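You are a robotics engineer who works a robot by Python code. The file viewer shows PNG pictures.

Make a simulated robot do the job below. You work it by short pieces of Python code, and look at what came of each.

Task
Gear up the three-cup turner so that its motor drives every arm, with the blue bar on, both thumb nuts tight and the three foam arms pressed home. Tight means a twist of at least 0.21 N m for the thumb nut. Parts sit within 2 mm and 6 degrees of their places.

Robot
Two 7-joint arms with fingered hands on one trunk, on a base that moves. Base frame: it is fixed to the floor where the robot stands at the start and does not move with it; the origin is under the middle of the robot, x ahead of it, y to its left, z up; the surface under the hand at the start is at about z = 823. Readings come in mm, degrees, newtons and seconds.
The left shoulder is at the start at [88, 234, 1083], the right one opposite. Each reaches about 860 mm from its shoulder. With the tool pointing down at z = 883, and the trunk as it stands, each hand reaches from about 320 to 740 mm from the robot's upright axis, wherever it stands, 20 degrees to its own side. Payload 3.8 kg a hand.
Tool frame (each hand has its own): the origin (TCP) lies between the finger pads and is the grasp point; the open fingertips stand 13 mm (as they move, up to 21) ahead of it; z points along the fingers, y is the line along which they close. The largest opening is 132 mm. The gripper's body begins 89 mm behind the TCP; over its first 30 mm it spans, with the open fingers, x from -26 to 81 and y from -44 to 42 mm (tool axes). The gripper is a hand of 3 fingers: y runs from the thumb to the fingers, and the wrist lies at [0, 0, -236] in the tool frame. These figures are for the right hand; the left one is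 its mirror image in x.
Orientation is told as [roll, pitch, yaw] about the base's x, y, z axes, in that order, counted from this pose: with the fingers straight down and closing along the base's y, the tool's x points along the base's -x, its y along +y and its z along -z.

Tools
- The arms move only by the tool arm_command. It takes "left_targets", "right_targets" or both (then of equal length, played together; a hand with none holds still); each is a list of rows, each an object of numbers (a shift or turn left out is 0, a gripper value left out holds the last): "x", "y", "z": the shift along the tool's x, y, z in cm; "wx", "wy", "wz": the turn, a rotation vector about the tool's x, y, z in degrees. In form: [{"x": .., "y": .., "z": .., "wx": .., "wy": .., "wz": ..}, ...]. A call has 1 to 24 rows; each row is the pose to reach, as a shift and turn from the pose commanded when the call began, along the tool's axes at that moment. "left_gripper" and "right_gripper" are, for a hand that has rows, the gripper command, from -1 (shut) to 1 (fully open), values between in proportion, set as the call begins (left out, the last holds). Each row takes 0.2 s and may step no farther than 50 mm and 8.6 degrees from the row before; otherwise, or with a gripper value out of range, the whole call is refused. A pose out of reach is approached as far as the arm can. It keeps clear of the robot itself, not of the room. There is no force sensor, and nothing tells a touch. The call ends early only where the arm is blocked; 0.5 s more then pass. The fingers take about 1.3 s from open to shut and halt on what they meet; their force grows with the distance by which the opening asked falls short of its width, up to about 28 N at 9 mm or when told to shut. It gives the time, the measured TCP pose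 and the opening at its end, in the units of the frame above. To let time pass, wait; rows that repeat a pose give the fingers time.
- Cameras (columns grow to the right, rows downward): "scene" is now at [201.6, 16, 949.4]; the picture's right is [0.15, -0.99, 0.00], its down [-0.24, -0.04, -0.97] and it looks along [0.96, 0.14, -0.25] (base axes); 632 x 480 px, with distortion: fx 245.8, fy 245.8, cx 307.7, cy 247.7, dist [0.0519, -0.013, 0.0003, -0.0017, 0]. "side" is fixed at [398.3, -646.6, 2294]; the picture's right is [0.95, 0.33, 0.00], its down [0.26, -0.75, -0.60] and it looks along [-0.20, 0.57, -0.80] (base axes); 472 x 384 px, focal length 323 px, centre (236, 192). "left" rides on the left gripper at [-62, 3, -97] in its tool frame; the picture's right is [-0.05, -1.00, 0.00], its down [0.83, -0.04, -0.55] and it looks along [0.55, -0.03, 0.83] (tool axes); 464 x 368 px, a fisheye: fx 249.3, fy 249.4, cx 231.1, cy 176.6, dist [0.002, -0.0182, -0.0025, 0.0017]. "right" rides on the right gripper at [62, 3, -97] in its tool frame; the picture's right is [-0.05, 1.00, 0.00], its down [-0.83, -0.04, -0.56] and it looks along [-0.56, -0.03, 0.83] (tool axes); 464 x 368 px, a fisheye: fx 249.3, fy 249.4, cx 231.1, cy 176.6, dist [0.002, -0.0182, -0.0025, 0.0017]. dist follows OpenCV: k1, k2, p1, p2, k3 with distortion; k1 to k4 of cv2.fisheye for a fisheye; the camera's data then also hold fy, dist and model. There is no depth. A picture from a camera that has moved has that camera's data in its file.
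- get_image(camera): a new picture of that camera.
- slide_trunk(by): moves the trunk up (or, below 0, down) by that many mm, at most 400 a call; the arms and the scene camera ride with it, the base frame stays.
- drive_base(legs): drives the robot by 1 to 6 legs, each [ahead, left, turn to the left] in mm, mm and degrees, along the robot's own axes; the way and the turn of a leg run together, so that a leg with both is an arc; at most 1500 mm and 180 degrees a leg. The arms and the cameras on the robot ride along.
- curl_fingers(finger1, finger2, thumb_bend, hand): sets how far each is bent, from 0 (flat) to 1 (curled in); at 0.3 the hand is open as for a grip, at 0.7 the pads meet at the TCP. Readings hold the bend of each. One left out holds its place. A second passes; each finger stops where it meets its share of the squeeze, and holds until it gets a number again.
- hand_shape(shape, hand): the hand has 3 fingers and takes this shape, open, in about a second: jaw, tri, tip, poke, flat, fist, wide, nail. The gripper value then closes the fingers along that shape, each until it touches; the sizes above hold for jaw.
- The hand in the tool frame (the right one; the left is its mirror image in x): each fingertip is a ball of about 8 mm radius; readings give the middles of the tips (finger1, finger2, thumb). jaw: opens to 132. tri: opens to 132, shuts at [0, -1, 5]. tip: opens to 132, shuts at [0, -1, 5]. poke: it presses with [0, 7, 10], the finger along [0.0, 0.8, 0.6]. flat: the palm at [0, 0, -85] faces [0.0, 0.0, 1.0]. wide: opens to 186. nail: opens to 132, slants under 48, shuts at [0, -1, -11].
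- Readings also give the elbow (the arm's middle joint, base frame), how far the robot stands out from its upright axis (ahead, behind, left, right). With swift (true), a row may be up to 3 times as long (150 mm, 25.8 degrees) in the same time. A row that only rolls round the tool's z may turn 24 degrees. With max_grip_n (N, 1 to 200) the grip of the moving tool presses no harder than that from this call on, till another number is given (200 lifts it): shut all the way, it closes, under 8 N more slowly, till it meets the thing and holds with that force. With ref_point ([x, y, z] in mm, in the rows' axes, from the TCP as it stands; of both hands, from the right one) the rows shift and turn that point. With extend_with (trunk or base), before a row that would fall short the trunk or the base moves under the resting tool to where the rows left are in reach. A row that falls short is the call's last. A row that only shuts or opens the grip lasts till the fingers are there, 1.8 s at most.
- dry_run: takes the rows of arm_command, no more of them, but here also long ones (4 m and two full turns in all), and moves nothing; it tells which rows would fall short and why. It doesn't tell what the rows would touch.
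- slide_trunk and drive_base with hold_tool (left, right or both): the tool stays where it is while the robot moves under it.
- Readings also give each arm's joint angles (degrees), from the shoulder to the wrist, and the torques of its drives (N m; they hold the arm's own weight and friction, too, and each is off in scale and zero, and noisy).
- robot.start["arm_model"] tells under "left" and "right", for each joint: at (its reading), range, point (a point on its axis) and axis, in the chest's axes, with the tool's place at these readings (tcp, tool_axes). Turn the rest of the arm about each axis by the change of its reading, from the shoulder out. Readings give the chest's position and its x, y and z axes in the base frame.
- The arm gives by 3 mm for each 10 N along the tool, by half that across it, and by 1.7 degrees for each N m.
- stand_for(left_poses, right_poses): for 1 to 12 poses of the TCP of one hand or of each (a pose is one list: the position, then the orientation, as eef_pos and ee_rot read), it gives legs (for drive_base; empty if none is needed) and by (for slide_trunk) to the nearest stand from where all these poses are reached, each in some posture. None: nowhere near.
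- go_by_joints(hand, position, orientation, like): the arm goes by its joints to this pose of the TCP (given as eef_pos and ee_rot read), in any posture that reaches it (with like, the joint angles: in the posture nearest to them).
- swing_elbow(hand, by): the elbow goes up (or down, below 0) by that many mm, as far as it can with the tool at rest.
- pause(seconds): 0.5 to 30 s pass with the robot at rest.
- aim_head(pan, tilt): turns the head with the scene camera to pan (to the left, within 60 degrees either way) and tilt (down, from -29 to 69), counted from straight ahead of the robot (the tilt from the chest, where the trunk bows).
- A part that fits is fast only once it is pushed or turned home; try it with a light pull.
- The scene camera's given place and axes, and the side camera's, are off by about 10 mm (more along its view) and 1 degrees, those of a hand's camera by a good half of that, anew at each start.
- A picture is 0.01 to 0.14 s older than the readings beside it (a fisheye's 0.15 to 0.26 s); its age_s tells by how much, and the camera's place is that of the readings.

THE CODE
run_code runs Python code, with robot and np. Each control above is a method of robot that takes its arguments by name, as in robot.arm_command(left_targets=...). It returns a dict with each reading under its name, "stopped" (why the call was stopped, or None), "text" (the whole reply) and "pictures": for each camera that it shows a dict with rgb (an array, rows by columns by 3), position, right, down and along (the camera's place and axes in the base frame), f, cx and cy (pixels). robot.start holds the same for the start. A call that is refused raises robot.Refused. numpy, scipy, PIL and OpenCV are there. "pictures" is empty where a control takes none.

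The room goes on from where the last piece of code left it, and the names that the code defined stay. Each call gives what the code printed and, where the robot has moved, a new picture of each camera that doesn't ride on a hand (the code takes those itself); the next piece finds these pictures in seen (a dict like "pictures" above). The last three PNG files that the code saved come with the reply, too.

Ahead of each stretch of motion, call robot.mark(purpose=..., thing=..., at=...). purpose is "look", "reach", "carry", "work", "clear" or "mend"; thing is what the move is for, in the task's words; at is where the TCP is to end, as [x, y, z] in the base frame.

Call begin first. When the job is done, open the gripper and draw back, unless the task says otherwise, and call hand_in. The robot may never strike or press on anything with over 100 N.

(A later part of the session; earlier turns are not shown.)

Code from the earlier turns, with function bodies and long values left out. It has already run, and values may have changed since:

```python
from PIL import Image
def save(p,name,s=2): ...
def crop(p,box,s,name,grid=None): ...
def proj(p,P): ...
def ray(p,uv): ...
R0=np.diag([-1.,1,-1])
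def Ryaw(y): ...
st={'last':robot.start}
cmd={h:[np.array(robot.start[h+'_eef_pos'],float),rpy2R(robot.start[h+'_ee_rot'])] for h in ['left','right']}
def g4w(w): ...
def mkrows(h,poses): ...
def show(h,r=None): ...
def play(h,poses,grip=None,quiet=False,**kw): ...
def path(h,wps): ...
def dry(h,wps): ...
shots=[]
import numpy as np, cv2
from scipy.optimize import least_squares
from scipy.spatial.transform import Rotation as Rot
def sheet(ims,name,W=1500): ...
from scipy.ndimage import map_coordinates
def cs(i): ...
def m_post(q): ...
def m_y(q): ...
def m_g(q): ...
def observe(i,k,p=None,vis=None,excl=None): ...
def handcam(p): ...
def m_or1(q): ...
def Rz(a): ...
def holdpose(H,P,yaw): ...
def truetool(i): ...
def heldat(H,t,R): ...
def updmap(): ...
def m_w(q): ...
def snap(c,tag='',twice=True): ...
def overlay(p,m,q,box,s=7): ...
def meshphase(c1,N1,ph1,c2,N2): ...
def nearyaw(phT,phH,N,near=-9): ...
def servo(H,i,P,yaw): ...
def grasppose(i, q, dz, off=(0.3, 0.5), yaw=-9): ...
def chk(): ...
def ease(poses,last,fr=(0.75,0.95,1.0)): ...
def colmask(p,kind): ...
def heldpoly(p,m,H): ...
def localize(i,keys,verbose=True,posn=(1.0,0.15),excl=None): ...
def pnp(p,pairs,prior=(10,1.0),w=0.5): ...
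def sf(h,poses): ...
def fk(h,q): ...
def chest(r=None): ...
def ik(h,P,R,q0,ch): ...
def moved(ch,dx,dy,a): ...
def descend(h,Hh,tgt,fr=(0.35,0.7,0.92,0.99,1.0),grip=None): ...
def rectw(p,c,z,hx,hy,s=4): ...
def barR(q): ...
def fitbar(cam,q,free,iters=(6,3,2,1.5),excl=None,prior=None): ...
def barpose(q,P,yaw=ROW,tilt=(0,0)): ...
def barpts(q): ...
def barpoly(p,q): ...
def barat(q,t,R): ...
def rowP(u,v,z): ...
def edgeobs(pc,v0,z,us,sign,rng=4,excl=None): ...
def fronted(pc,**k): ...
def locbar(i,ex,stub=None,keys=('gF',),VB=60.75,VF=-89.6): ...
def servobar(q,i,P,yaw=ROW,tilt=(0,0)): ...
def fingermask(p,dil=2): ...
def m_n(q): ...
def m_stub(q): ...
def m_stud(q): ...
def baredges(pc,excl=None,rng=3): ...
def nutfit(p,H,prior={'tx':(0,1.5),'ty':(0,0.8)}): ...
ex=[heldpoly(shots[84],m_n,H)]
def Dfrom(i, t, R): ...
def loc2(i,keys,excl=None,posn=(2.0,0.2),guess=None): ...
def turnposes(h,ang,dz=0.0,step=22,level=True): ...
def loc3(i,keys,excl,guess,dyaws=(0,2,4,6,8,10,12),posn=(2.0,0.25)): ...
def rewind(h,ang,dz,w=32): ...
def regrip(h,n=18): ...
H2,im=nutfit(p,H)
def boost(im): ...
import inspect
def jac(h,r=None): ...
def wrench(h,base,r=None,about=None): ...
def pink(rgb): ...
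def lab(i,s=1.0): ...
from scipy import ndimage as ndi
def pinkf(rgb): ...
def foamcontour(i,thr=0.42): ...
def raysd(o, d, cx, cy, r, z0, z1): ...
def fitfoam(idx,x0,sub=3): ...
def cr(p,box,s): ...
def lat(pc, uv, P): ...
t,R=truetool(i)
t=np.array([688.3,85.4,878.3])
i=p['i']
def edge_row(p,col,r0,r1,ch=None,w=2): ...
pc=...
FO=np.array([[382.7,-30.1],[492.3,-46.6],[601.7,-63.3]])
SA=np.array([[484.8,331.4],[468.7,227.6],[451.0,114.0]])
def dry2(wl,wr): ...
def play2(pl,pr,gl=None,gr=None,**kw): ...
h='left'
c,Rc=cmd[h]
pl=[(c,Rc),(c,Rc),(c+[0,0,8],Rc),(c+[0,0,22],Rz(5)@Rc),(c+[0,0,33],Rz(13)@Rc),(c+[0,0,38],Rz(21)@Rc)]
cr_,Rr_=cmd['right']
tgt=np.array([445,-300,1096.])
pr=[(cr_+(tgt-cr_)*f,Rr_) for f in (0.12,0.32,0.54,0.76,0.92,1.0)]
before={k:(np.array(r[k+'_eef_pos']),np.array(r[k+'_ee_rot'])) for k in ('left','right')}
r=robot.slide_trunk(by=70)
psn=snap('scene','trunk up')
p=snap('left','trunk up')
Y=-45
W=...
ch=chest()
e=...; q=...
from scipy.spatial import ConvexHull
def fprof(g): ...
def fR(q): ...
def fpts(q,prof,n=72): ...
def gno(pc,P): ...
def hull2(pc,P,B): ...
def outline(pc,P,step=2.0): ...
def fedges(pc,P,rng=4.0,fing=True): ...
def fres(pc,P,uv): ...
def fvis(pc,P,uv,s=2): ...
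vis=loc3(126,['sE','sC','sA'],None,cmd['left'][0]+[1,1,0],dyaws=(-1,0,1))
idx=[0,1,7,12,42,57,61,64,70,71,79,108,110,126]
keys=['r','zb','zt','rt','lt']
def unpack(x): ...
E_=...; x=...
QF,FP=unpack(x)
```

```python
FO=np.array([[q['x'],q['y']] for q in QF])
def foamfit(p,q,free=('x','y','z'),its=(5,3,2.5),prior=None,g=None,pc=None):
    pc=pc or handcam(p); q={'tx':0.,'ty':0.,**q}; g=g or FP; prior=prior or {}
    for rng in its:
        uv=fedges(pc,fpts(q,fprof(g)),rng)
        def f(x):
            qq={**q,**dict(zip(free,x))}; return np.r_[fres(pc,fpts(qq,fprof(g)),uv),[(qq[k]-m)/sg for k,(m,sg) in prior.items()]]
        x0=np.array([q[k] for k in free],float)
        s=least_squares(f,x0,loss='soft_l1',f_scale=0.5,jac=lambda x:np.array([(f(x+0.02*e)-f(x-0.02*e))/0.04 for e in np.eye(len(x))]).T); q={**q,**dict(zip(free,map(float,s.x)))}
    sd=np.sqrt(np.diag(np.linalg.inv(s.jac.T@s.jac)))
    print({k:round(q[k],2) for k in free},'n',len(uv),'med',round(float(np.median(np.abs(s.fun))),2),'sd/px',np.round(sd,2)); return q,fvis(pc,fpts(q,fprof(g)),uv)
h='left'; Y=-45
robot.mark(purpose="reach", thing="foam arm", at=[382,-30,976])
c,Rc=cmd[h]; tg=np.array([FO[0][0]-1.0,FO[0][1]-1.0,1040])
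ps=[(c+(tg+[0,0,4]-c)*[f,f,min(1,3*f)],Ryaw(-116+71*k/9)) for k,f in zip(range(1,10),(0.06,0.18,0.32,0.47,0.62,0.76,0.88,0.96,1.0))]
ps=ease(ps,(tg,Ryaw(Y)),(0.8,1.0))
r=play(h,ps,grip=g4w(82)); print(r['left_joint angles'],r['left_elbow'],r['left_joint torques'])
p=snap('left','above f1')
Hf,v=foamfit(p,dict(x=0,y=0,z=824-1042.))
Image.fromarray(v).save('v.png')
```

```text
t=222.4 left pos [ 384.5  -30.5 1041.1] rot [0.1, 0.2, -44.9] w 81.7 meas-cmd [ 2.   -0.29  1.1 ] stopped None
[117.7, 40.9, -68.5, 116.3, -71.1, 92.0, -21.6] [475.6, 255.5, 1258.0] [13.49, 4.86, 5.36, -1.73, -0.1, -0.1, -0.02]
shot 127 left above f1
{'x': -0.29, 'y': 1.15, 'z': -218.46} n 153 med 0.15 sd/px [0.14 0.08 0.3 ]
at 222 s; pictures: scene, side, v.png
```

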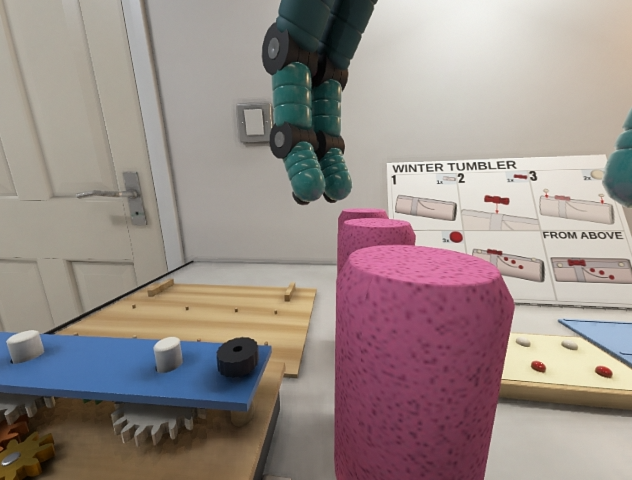

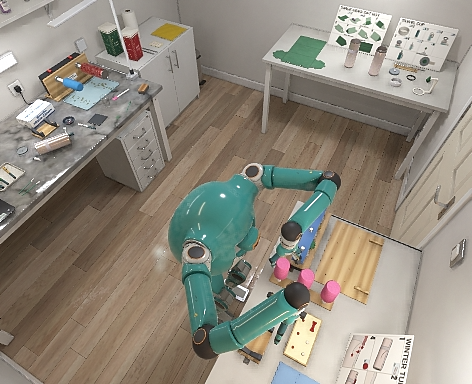

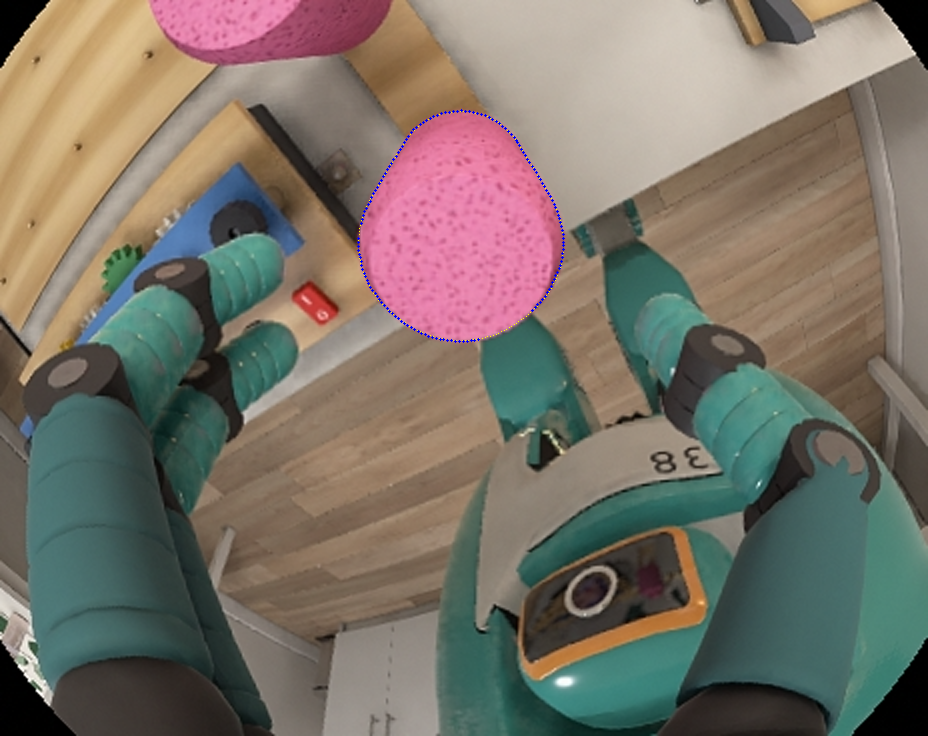

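```python
h='left'
r=descend(h,Hf,(0.1,0.9,-152),fr=(0.3,0.65,0.9,0.985,1.0,1.0)); bA=r['left_joint torques']; print(r['left_joint angles'],r['left_elbow'],bA)
p=snap('left','at f1'); q0,v0=foamfit(p,dict(x=0.1,y=0.9,z=-152.)); q0t,_=foamfit(p,q0,free=('x','y','z','tx','ty'))
if abs(q0['x'])<2.5 and abs(q0['y']-0.9)<3:
    r=regrip(h,200)
    p=snap('left','gripped f1'); q1,v=foamfit(p,q0t,free=('x','y','z','tx','ty'))
    sheet([v0,v],'v.png',W=1900)
```

```text
t=223.7 left pos [384.4 -29.2 974.1] rot [0.1, 0.2, -45.2] w 81.7 meas-cmd [2.   0.56 0.56] stopped None
[111.5, 39.1, -73.6, 119.4, -79.9, 87.5, -19.8] [486.5, 249.6, 1219.4] [14.23, 5.13, 5.48, -1.08, -0.03, -0.06, 0.04]
shot 128 left at f1
{'x': -0.21, 'y': 0.83, 'z': -150.36} n 235 med 0.15 sd/px [0.08 0.05 0.08]
{'x': 0.05, 'y': 1.03, 'z': -150.4, 'tx': 0.08, 'ty': -0.13} n 235 med 0.1 sd/px [0.24 0.27 0.09 0.1  0.11]
t=225.4 left pos [384.6 -29.2 974.4] rot [0.1, 0.2, -45.2] w 54.5 meas-cmd [2.2  0.56 0.86] stopped None
   tips [[-12.7, 34.3, 4.8], [12.0, 33.9, 5.1], [-0.1, -37.7, 4.0]] tq [13.88, 4.75, 5.54, -1.26, -0.06, -0.06, 0.04]
shot 129 left gripped f1
{'x': -0.86, 'y': 0.73, 'z': -150.31, 'tx': 0.89, 'ty': 0.09} n 208 med 0.11 sd/px [0.27 0.27 0.11 0.11 0.13]
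at 225 s; pictures: scene, side, v.png
```

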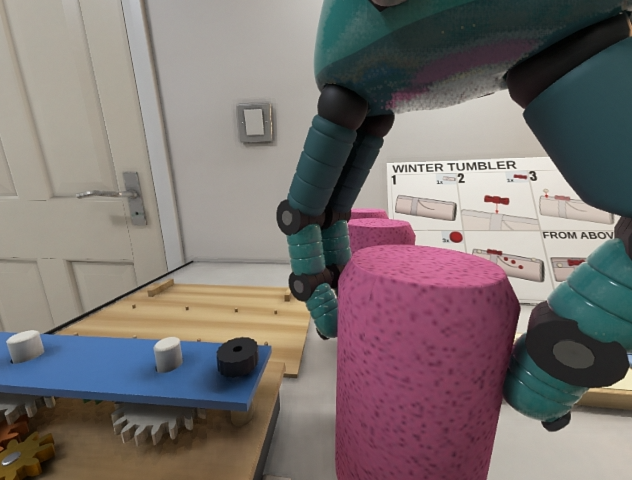

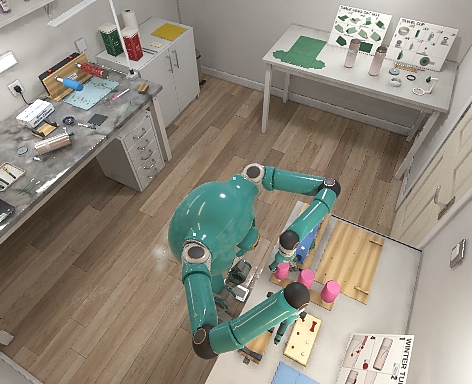

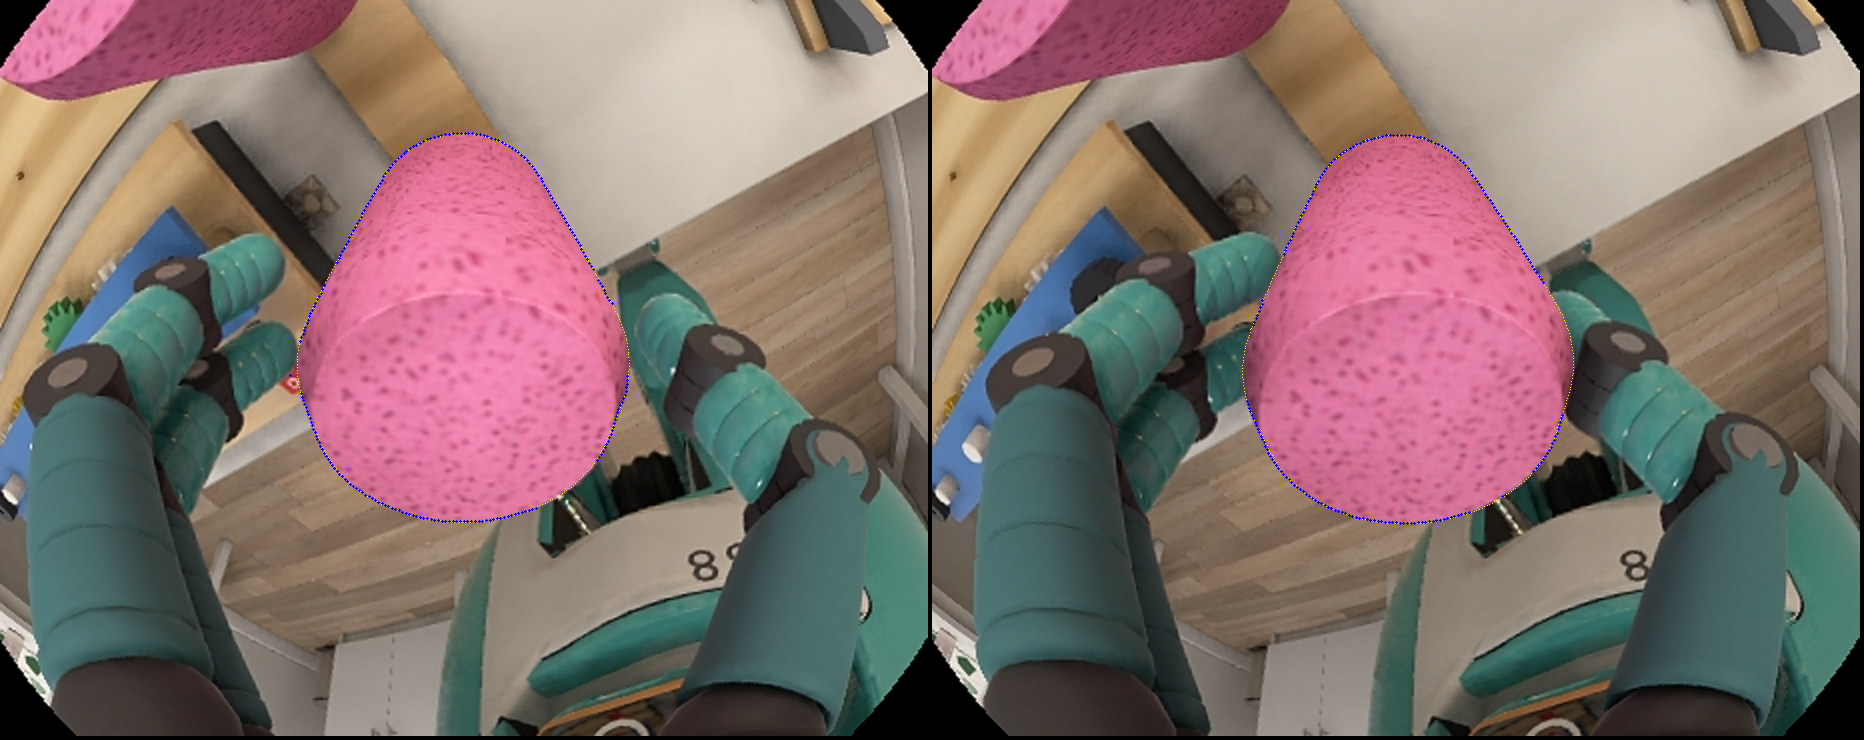

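```python
h='left'; c,Rc=cmd[h]
tg=np.array([SA[0][0]-1.0,SA[0][1]-1.5,1088.])
robot.mark(purpose="carry", thing="foam arm", at=[float(tg[0]),float(tg[1]),1060])
ps=[(c+[0,0,z],Rc) for z in (6,16,30,52)]+[(c+[1,4,82],Rc),(c+[5,18,110],Rc)]
keep=cmd[h]; cmd[h]=ps[-1]; ps+=path(h,[(c+[14,52,125],Y,42),([474,293,1099],Y,42)]); cmd[h]=keep
ps=ease(ps,(tg+[0,0,5],Ryaw(Y)),(0.6,0.9,1.0)); ps=ease(ps,(tg,Ryaw(Y)),(0.8,1.0))
r=play(h,ps); print(len(ps),r['left_joint angles'],r['left_elbow'],r['left_joint torques'],r['left_fingertips'])
robot.mark(purpose="look", thing="foam arm", at=[float(x) for x in tg])
r=robot.aim_head(pan=26,tilt=16); st['last']=r
p=snap('left','f1 over A'); Hf,v=foamfit(p,q1,free=('x','y','z','tx','ty'),its=(8,5,3,2.5)); Image.fromarray(v).save('v.png')
psn=snap('scene','f1 over A'); crop(psn,(20,150,220,350),5,'s.png',grid=10)
```

```text
t=229.8 left pos [ 484.1  329.8 1091.1] rot [0.1, 0.2, -45.2] w 53.8 meas-cmd [ 0.3 -0.1  3.1] stopped None
19 [90.8, 104.5, -51.9, 118.6, -65.4, 100.9, -82.7] [286.9, 542.3, 1261.5] [7.76, 5.22, 5.01, -2.34, 0.0, -0.03, 0.05] [[-12.2, 33.3, 5.0], [12.0, 33.9, 5.1], [-0.1, -36.7, 3.4]]
shot 130 left f1 over A
{'x': 0.71, 'y': -0.03, 'z': -149.79, 'tx': -0.03, 'ty': -0.58} n 223 med 0.12 sd/px [0.28 0.27 0.11 0.11 0.14]
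shot 131 scene f1 over A
at 231 s; pictures: scene, side, v.png, s.png
```

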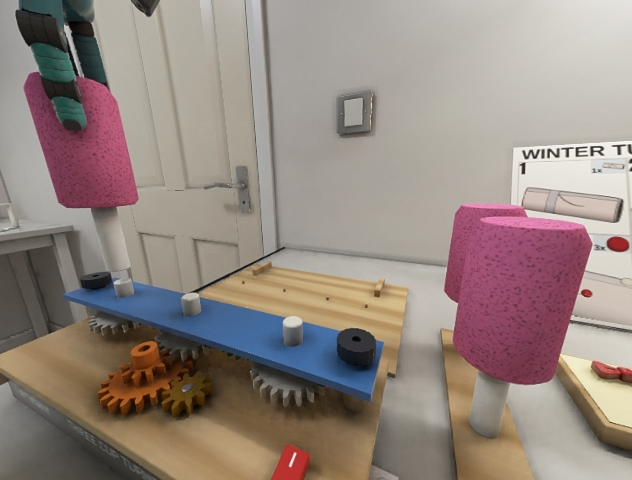

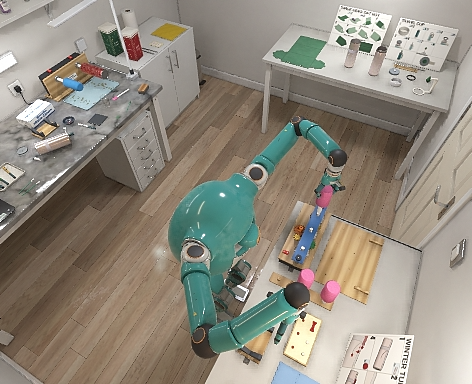

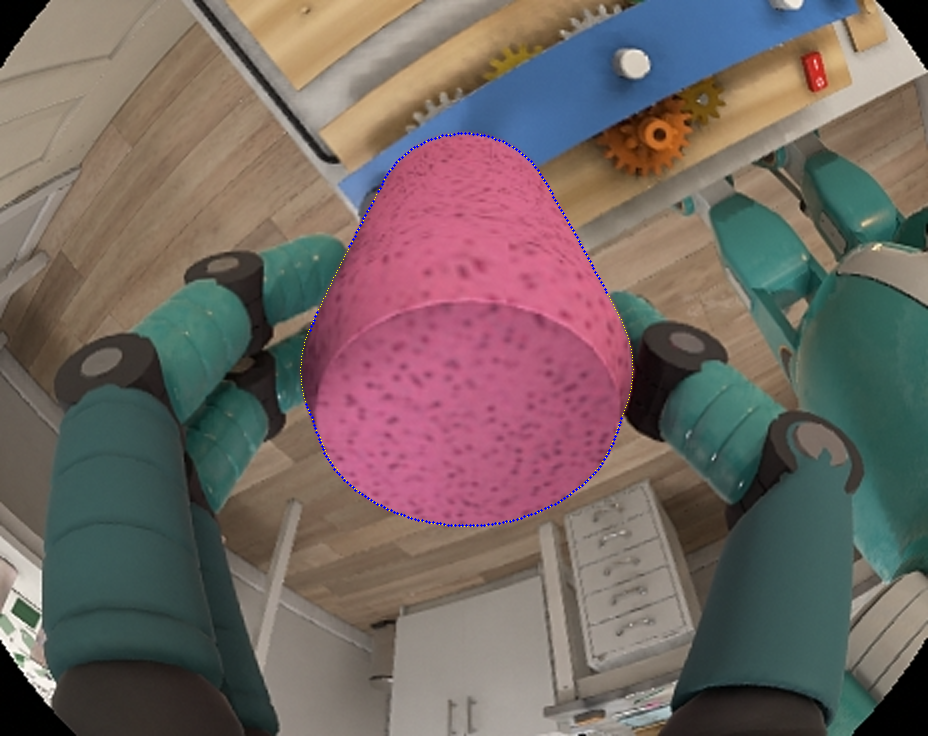

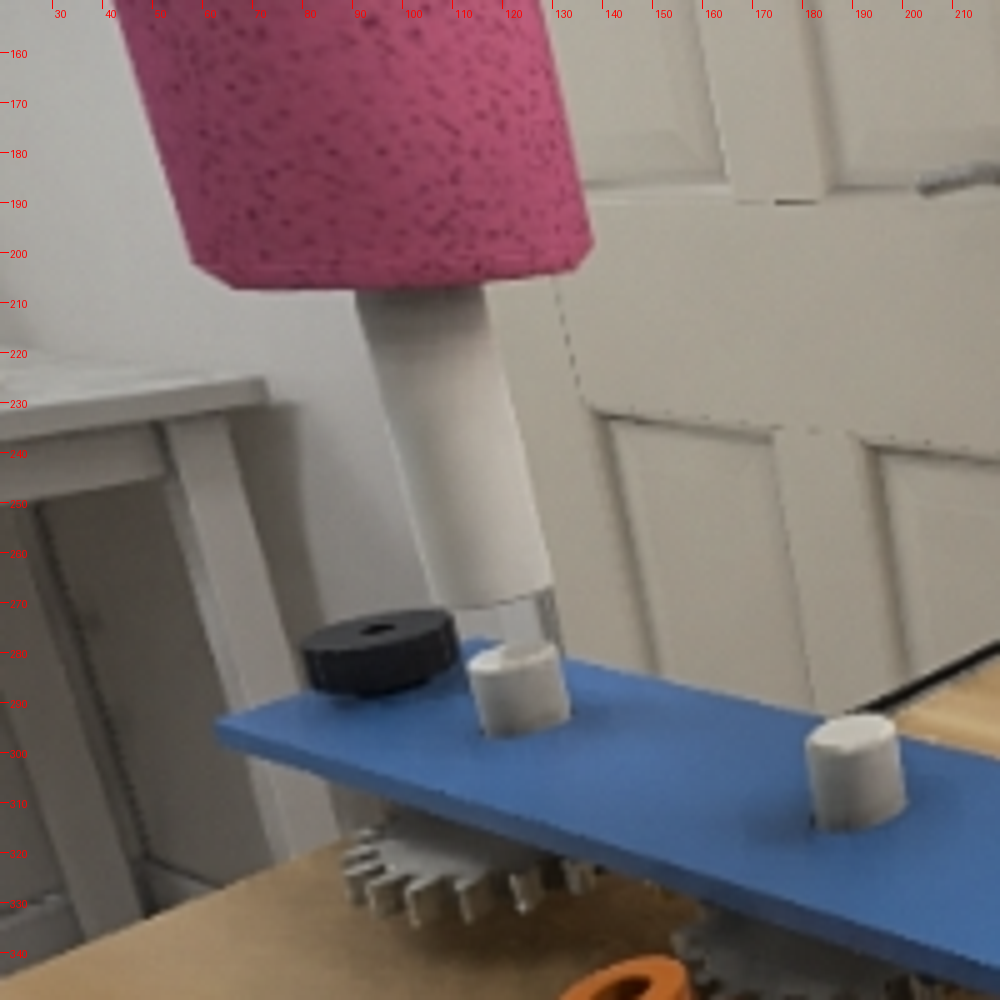

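```python
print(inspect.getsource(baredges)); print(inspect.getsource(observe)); print(ex.shape, ex.dtype, ex.mean())
def foammask(p,q):
    m=np.zeros(p['rgb'].shape[:2],np.uint8); uv,_=outline(handcam(p),fpts(q,fprof(FP))); cv2.fillPoly(m,[np.round(uv).astype(np.int32)],1); return ndi.binary_dilation(m>0,iterations=4)
i=130; p=shots[i]; exf=foammask(p,Hf)
vis=loc3(i,['sC','gF'],exf,p['cmd'][0]+[0.8,0.8,2.5],dyaws=(-1,0,1))
t,R=truetool(i); foot=t+R@R0@np.array([Hf['x'],Hf['y'],Hf['z']]); ax=R@R0@fR(Hf)[:,2]; print('foot',foot,'axis',np.degrees(ax[:2]))
pc=cs(i); e=baredges(pc,rng=2.5); im=cv2.resize(p['rgb'],None,fx=3,fy=3,interpolation=cv2.INTER_CUBIC)
for u in e[:,6:]: cv2.circle(im,(int((u[0]+.5)*3),int((u[1]+.5)*3)),1,(255,0,0),-1)
sheet([im[:420]]+vis,'v.png')
```

```text
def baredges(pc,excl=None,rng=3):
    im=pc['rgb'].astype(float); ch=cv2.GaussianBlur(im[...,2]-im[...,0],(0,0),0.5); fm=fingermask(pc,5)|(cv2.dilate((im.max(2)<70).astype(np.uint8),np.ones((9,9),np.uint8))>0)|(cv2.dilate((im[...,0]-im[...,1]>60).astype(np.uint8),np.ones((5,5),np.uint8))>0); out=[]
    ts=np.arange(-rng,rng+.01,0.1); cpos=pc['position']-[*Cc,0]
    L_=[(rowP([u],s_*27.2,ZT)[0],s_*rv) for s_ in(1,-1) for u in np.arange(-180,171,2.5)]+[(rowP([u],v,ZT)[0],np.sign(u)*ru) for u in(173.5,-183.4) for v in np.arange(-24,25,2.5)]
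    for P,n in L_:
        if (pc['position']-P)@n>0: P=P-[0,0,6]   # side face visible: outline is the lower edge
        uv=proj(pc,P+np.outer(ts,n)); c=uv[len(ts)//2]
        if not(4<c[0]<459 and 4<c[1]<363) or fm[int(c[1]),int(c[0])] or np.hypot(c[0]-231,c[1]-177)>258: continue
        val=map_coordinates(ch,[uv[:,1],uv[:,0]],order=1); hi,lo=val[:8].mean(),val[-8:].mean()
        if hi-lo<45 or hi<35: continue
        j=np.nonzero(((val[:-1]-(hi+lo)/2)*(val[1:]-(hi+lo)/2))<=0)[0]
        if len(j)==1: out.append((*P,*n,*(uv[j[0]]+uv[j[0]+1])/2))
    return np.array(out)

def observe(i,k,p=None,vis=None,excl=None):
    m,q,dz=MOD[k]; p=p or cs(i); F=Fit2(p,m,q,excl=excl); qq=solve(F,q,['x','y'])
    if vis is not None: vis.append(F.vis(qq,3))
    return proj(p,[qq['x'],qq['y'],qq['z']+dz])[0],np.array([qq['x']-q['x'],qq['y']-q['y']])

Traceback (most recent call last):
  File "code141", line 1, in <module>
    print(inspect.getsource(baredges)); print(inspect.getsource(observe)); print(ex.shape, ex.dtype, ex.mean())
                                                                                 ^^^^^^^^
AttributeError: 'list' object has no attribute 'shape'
at 231 s; pictures: none, as the robot has not moved
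```

```python
print(len(ex), np.array(ex[0]).shape, np.array(ex[0])[:3])
i=130; p=shots[i]
vis=loc3(i,['sC','gF'],None,p['cmd'][0]+[0.8,0.8,2.5],dyaws=(-1,0,1))
t,R=truetool(i); foot=t+R@R0@np.array([Hf['x'],Hf['y'],Hf['z']]); ax=R@R0@fR(Hf)[:,2]; print('foot',foot,'axis',np.degrees(ax[:2]))
pc=cs(i); e=baredges(pc,rng=2.5); im=cv2.resize(p['rgb'],None,fx=3,fy=3,interpolation=cv2.INTER_CUBIC)
for u in e[:,6:]: cv2.circle(im,(int((u[0]+.5)*3),int((u[1]+.5)*3)),1,(255,0,0),-1)
sheet([im[:420]]+vis,'v.png')
crop(shots[131],(95,245,145,305),18,'s.png',grid=5)
```

```text
1 (32, 2) [[259.4  164.31]
 [258.61 170.22]
 [256.45 175.75]]
edges 131 6 0.08 [0.24 0.45 0.04 0.63] true [ 484.22  331.44 1092.2 ] [  0.18   0.26 -45.18] true-cmd [0.42 1.54 4.2 ]
foot [484.54 331.72 942.4 ] axis [-0.33  0.12]
at 231 s; pictures: v.png, s.png
```

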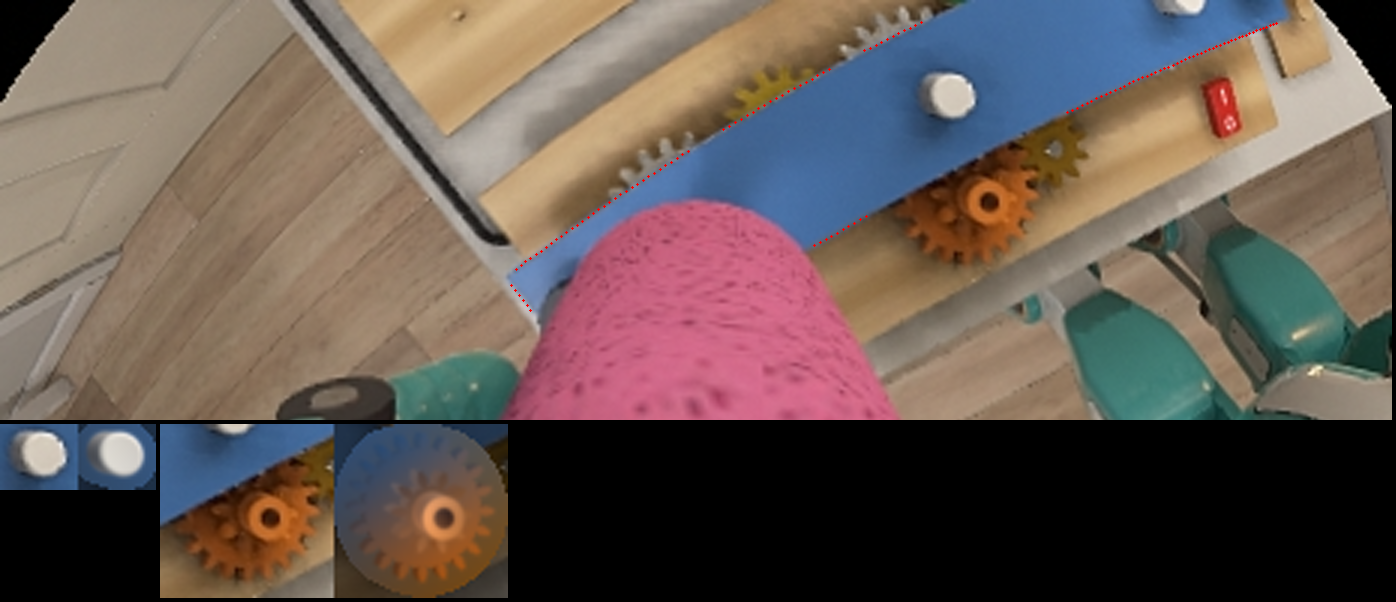

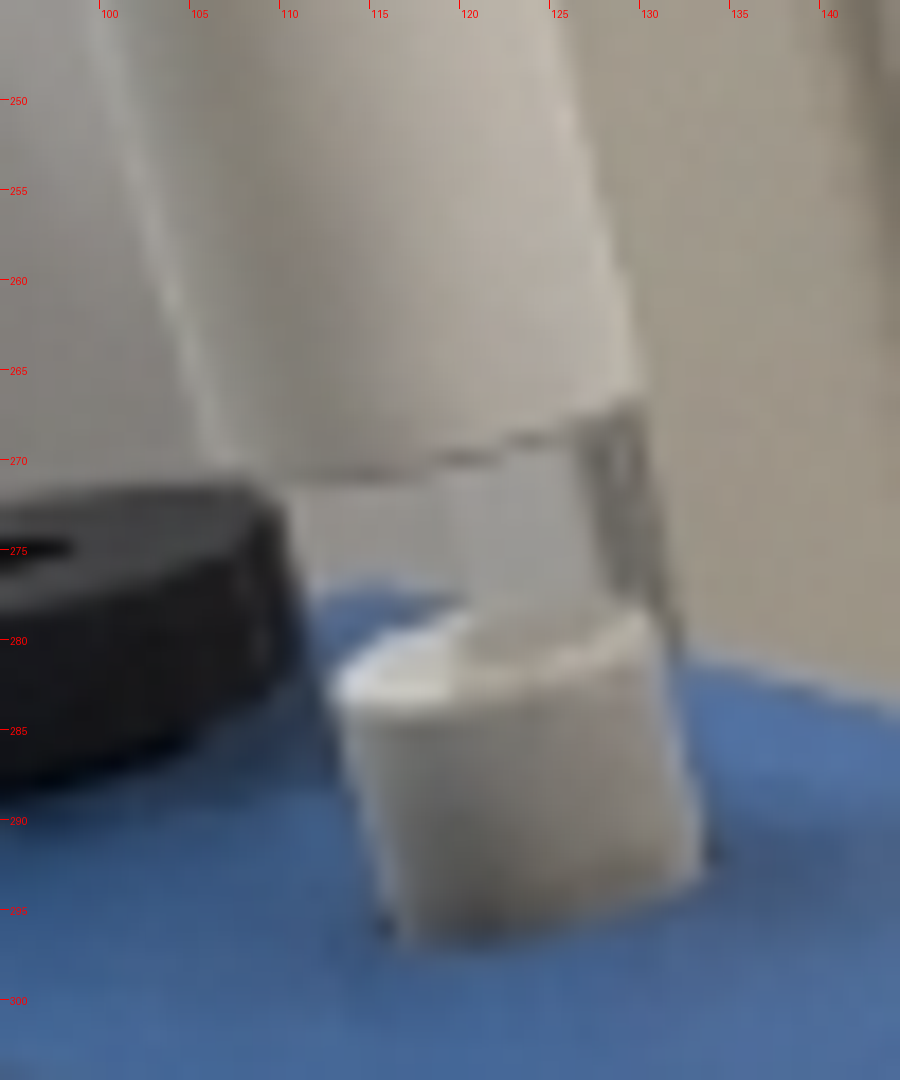

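```python
def rect_scene(i,P,z0,z1,half=22,s=12):
    pc=cs(i); o=pc['position']; dv=np.array(P[:2])-o[:2]; dv/=np.linalg.norm(dv); lv=np.array([-dv[1],dv[0]])
    a=np.arange(half,-half,-1/s); z=np.arange(z1,z0,-1/s); A,Z=np.meshgrid(a,z)
    X=np.stack([P[0]+A*lv[0],P[1]+A*lv[1],Z],-1).reshape(-1,3); uv=proj(pc,X)
    im=np.stack([map_coordinates(pc['rgb'][...,c].astype(float),[uv[:,1],uv[:,0]],order=3,mode='nearest').reshape(A.shape) for c in range(3)],-1)
    return np.clip(im,0,255),a,z,lv
def sides(im,a,z,za,zb,r,c0=0,w=2.5):
    pr=im[(z>za)&(z<zb)].mean(0); g=np.linalg.norm(np.gradient(ndi.gaussian_filter1d(pr,2,axis=0),axis=0),axis=1); out=[]
    for sg in(1,-1):
        k=np.nonzero(np.abs(a-(c0+sg*r))<w)[0]; out.append(a[k[np.argmax(g[k])]])
    return round(float(np.mean(out)),2),round(float(out[0]-out[1])/2,2)
def showrect(im,a,z,marks=()):
    v=np.clip((im-im.mean())*1.6+140,0,255).astype(np.uint8).copy()
    for zz in range(int(z[-1])//5*5+5,int(z[0]),5):
        y=int(np.argmin(np.abs(z-zz))); cv2.line(v,(0,y),(12,y),(255,0,0),1); cv2.putText(v,str(zz),(14,y+4),0,0.4,(255,0,0),1)
    for aa in (-11,-8,0,8,11):
        x=int(np.argmin(np.abs(a-aa))); v[::8,x]=(255,0,0)
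    return v
im,a,z,lv=rect_scene(131,SA[0],900,985,s=10)
print('lv',lv,'stub',sides(im,a,z,910,921,8),'tube',sides(im,a,z,945,955,11),sides(im,a,z,958,970,11),sides(im,a,z,970,984,11))
Image.fromarray(showrect(im,a,z)).save('s.png')
```

```text
lv [-0.81  0.58] stub (2.4, 8.1) tube (2.5, 11.0) (1.95, 10.45) (2.05, 10.55)
at 231 s; pictures: s.png
```

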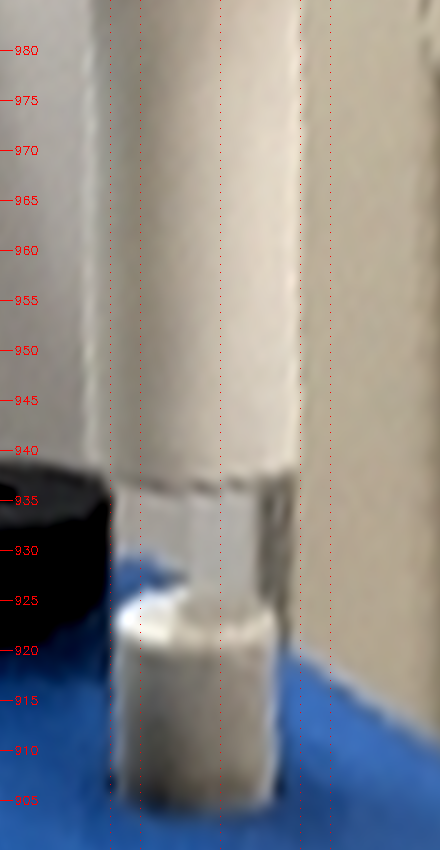

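```python
h='left'; c,Rc=cmd[h]; bA=st['last']['left_joint torques']
robot.mark(purpose="carry", thing="foam arm", at=[float(c[0]),float(c[1]),1057])
ps=[(c+[0.3,-0.3,-z],Rc) for z in (5,10,14,17,20,22,22)]
r=play(h,ps); print(r['left_joint torques'],r['left_fingertips']); wrench(h,bA)
p=snap('left','f1 on A'); q,v=foamfit(p,Hf,free=('x','y','z','tx','ty'))
psn=snap('scene','f1 on A'); im,a,z,lv=rect_scene(psn['i'],SA[0],900,985,s=10); Image.fromarray(showrect(im,a,z)).save('s.png')
```

```text
t=232.5 left pos [ 484.6  329.7 1067.5] rot [0.1, 0.2, -45.2] w 53.8 meas-cmd [0.5 0.1 1.5] stopped None
[7.44, 6.64, 4.94, -2.12, -0.11, -0.13, 0.07] [[-12.2, 33.3, 5.0], [12.0, 33.9, 5.1], [-0.1, -36.7, 3.4]]
F [-0.6  0.6 -0.9] M [-0.04 -0.16  0.04]
shot 132 left f1 on A
{'x': 0.95, 'y': -0.06, 'z': -149.81, 'tx': -0.04, 'ty': -0.68} n 226 med 0.14 sd/px [0.28 0.27 0.1  0.11 0.14]
shot 133 scene f1 on A
at 232 s; pictures: scene, side, s.png
```

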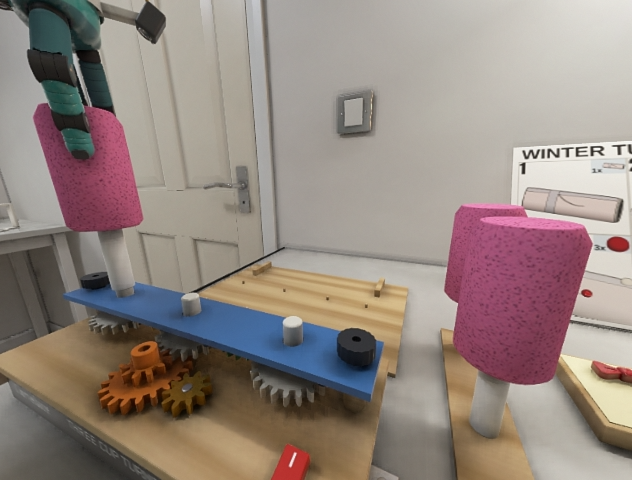

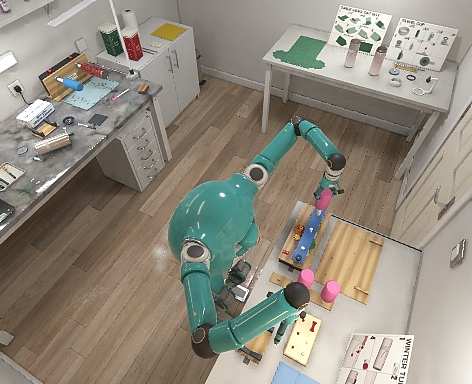

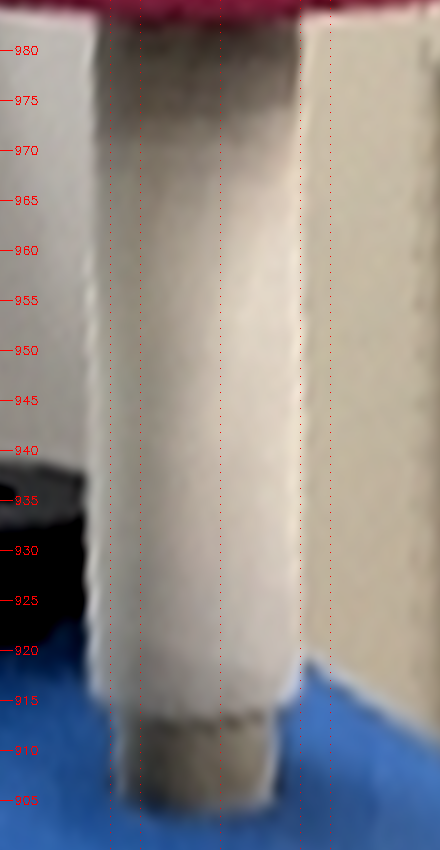

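```python
h='left'; bA=st['last']['left_joint torques']
robot.mark(purpose="work", thing="foam arm", at=[484.1,329.6,1057])
def footgap(i,P):
    im,a,z,lv=rect_scene(i,P,895,945,s=10); return im,a,z
ims=[]
def pressstep(h,dz,base,P,Hf,n=3):
    c,Rc=cmd[h]; r=play(h,[(c+[0,0,-dz*k/n],Rc) for k in range(1,n+1)]); print('  ',r['left_joint torques'],r['left_fingertips']); w=wrench(h,base)
    p=snap('left','press'); q,v=foamfit(p,Hf,free=('x','y','z','tx','ty')); k=snap('scene','press')['i']
    ims.append(showrect(*footgap(k,P))); print('   foot z by reading',round(r['left_eef_pos'][2]+q['z'],1),'cmd z',round(cmd[h][0][2],1)); return w,q
w,q=pressstep(h,8,bA,SA[0],Hf)
sheet(ims,'s.png')
```

```text
t=233.3 left pos [ 483.9  329.3 1061.8] rot [0.2, 0.1, -45.2] w 53.8 meas-cmd [-0.2 -0.3  3.8] stopped None
   [6.42, 6.01, 3.96, -1.85, -0.12, -0.08, 0.01] [[-12.2, 33.3, 5.0], [12.0, 33.9, 5.1], [-0.1, -36.7, 3.4]]
F [ 0.2  0.2 -3.4] M [ 0.    0.04 -0.06]
shot 134 left press
{'x': 0.61, 'y': -0.13, 'z': -149.61, 'tx': -0.07, 'ty': -0.53} n 226 med 0.12 sd/px [0.27 0.27 0.1  0.11 0.14]
shot 135 scene press
   foot z by reading 912.2 cmd z 1058.0
at 233 s; pictures: scene, side, s.png
```

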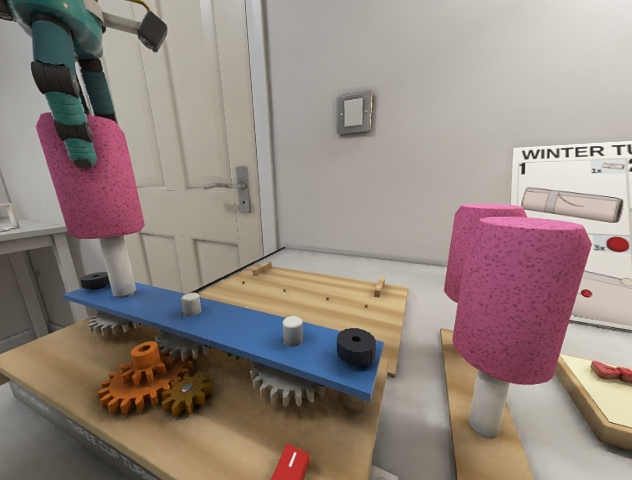

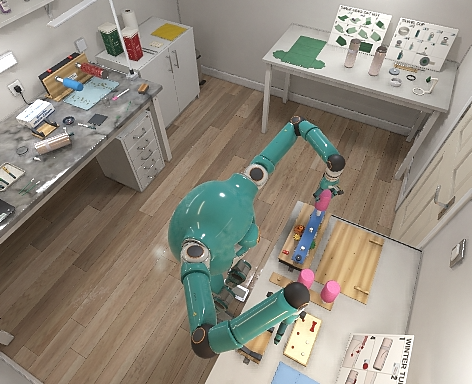

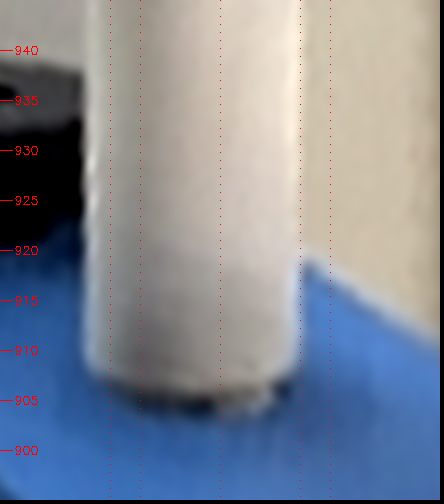

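```python
w,q=pressstep(h,6,bA,SA[0],Hf)
sheet(ims,'s.png')
```

```text
t=234.1 left pos [ 485.   328.6 1060.2] rot [0.2, -0.2, -45.2] w 53.9 meas-cmd [ 0.9 -1.   8.2] stopped None
   [3.28, 5.01, 1.12, -0.7, -0.24, -0.1, -0.02] [[-12.2, 33.3, 5.0], [12.0, 33.9, 5.1], [-0.2, -36.5, 4.0]]
F [  0.4   0.6 -13.9] M [-0.02  0.   -0.09]
shot 136 left press
{'x': 0.15, 'y': -0.35, 'z': -149.23, 'tx': -0.19, 'ty': -0.37} n 226 med 0.15 sd/px [0.27 0.27 0.1  0.11 0.14]
shot 137 scene press
   foot z by reading 911.0 cmd z 1052.0
at 234 s; pictures: scene, side, s.png
```

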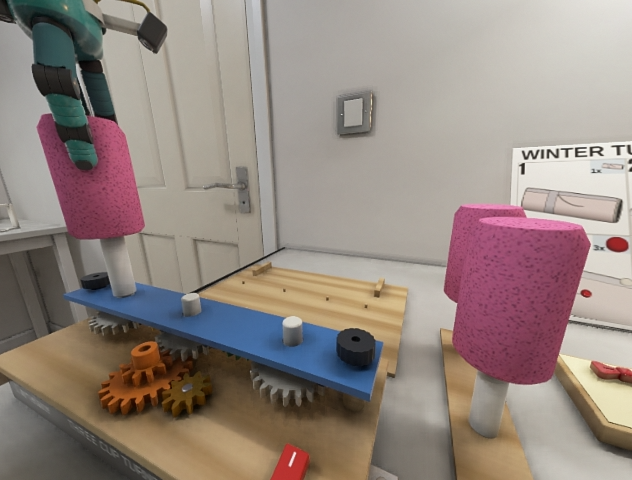

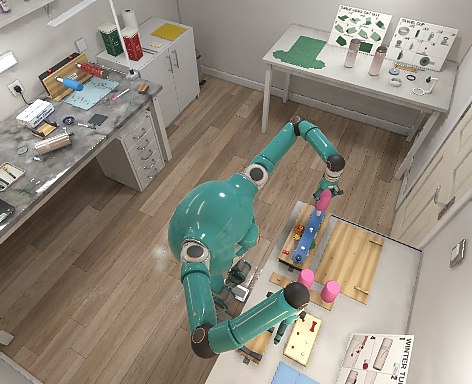

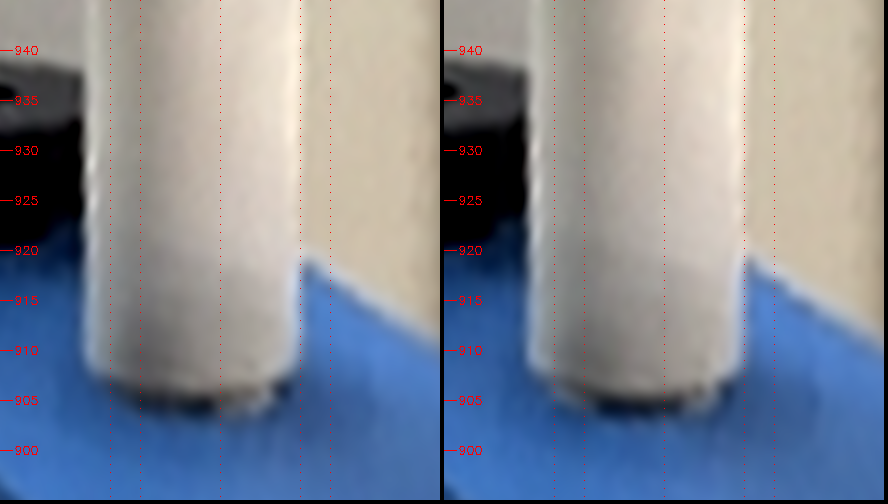

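```python
def scfoam(k,P,z=912.):
    pc=cs(k); o=pc['position']; dv=np.array(P[:2])-o[:2]; dv/=np.linalg.norm(dv)
    q,v=foamfit(shots[k],dict(x=P[0]-2.4*dv[1],y=P[1]+2.4*dv[0],z=z-2.5),free=('x','y','z'),its=(5,3,2.5),pc=pc,prior={'x':(P[0]-2.4*dv[1],0.1),'y':(P[1]+2.4*dv[0],0.1)}); return q
for k,z in ((131,942),(133,919),(135,912),(137,912)): scfoam(k,SA[0],z)
w,q=pressstep(h,6,bA,SA[0],Hf); scfoam(len(shots)-1,SA[0])
sheet(ims,'s.png')
```

```text
{'x': 482.84, 'y': 332.79, 'z': 937.13} n 108 med 0.13 sd/px [0.09 0.1  0.35]
{'x': 482.87, 'y': 332.76, 'z': 914.68} n 107 med 0.18 sd/px [0.1  0.13 0.36]
{'x': 482.86, 'y': 332.77, 'z': 907.82} n 107 med 0.19 sd/px [0.09 0.12 0.37]
{'x': 482.87, 'y': 332.76, 'z': 907.65} n 107 med 0.2 sd/px [0.1  0.13 0.37]
t=235.0 left pos [ 484.3  328.3 1060.7] rot [0.4, -0.2, -45.1] w 53.9 meas-cmd [ 0.2 -1.3 14.7] stopped None
   [0.53, 2.57, -1.79, 0.4, -0.17, 0.01, 0.09] [[-12.2, 33.3, 5.0], [12.0, 33.9, 5.1], [-0.2, -36.5, 4.0]]
F [  0.6  -0.5 -24.1] M [0.13 0.08 0.02]
shot 138 left press
{'x': -1.1, 'y': -0.74, 'z': -148.15, 'tx': -0.22, 'ty': 0.13} n 226 med 0.12 sd/px [0.27 0.27 0.1  0.11 0.14]
shot 139 scene press
   foot z by reading 912.6 cmd z 1046.0
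{'x': 482.95, 'y': 332.34, 'z': 907.44} n 108 med 0.26 sd/px [0.29 0.53 0.4 ]
at 235 s; pictures: scene, side, s.png
```

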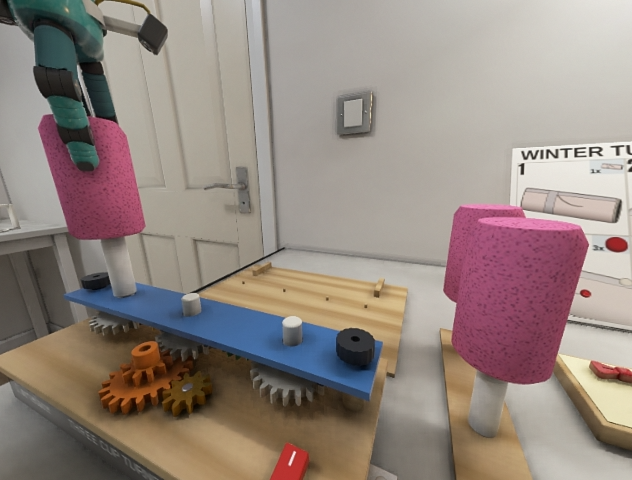

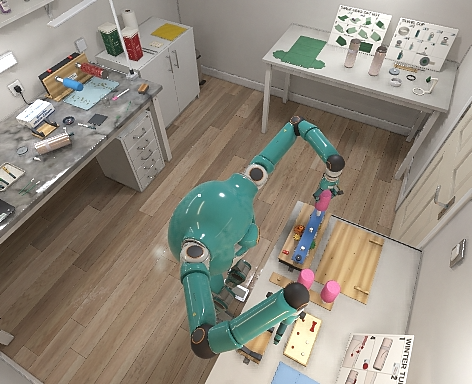

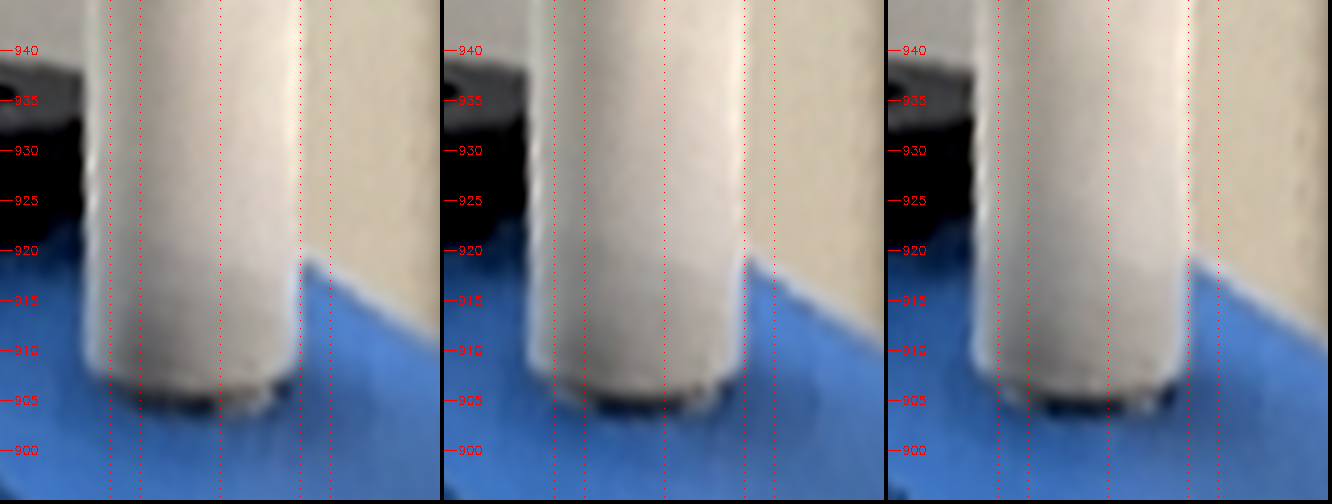

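```python
w,q=pressstep(h,-17,bA,SA[0],Hf,n=5); scfoam(len(shots)-1,SA[0])
sheet(ims[-3:],'s.png')
```

```text
t=236.2 left pos [ 484.3  330.8 1061.6] rot [0.1, 0.3, -45.2] w 54.5 meas-cmd [ 0.2  1.2 -1.4] stopped None
   [10.45, 7.93, 7.41, -3.67, 0.08, 0.17, -0.01] [[-12.2, 33.3, 5.0], [12.0, 33.9, 5.1], [-0.2, -36.5, 4.0]]
F [-0.3  1.  10.5] M [-0.09  0.16 -0.08]
shot 140 left press
{'x': 1.11, 'y': -0.63, 'z': -149.41, 'tx': -0.15, 'ty': -0.77} n 228 med 0.13 sd/px [0.27 0.26 0.1  0.1  0.14]
shot 141 scene press
   foot z by reading 912.2 cmd z 1063.0
{'x': 482.45, 'y': 332.82, 'z': 908.63} n 108 med 0.2 sd/px [0.23 0.11 0.36]
at 236 s; pictures: scene, side, s.png
```

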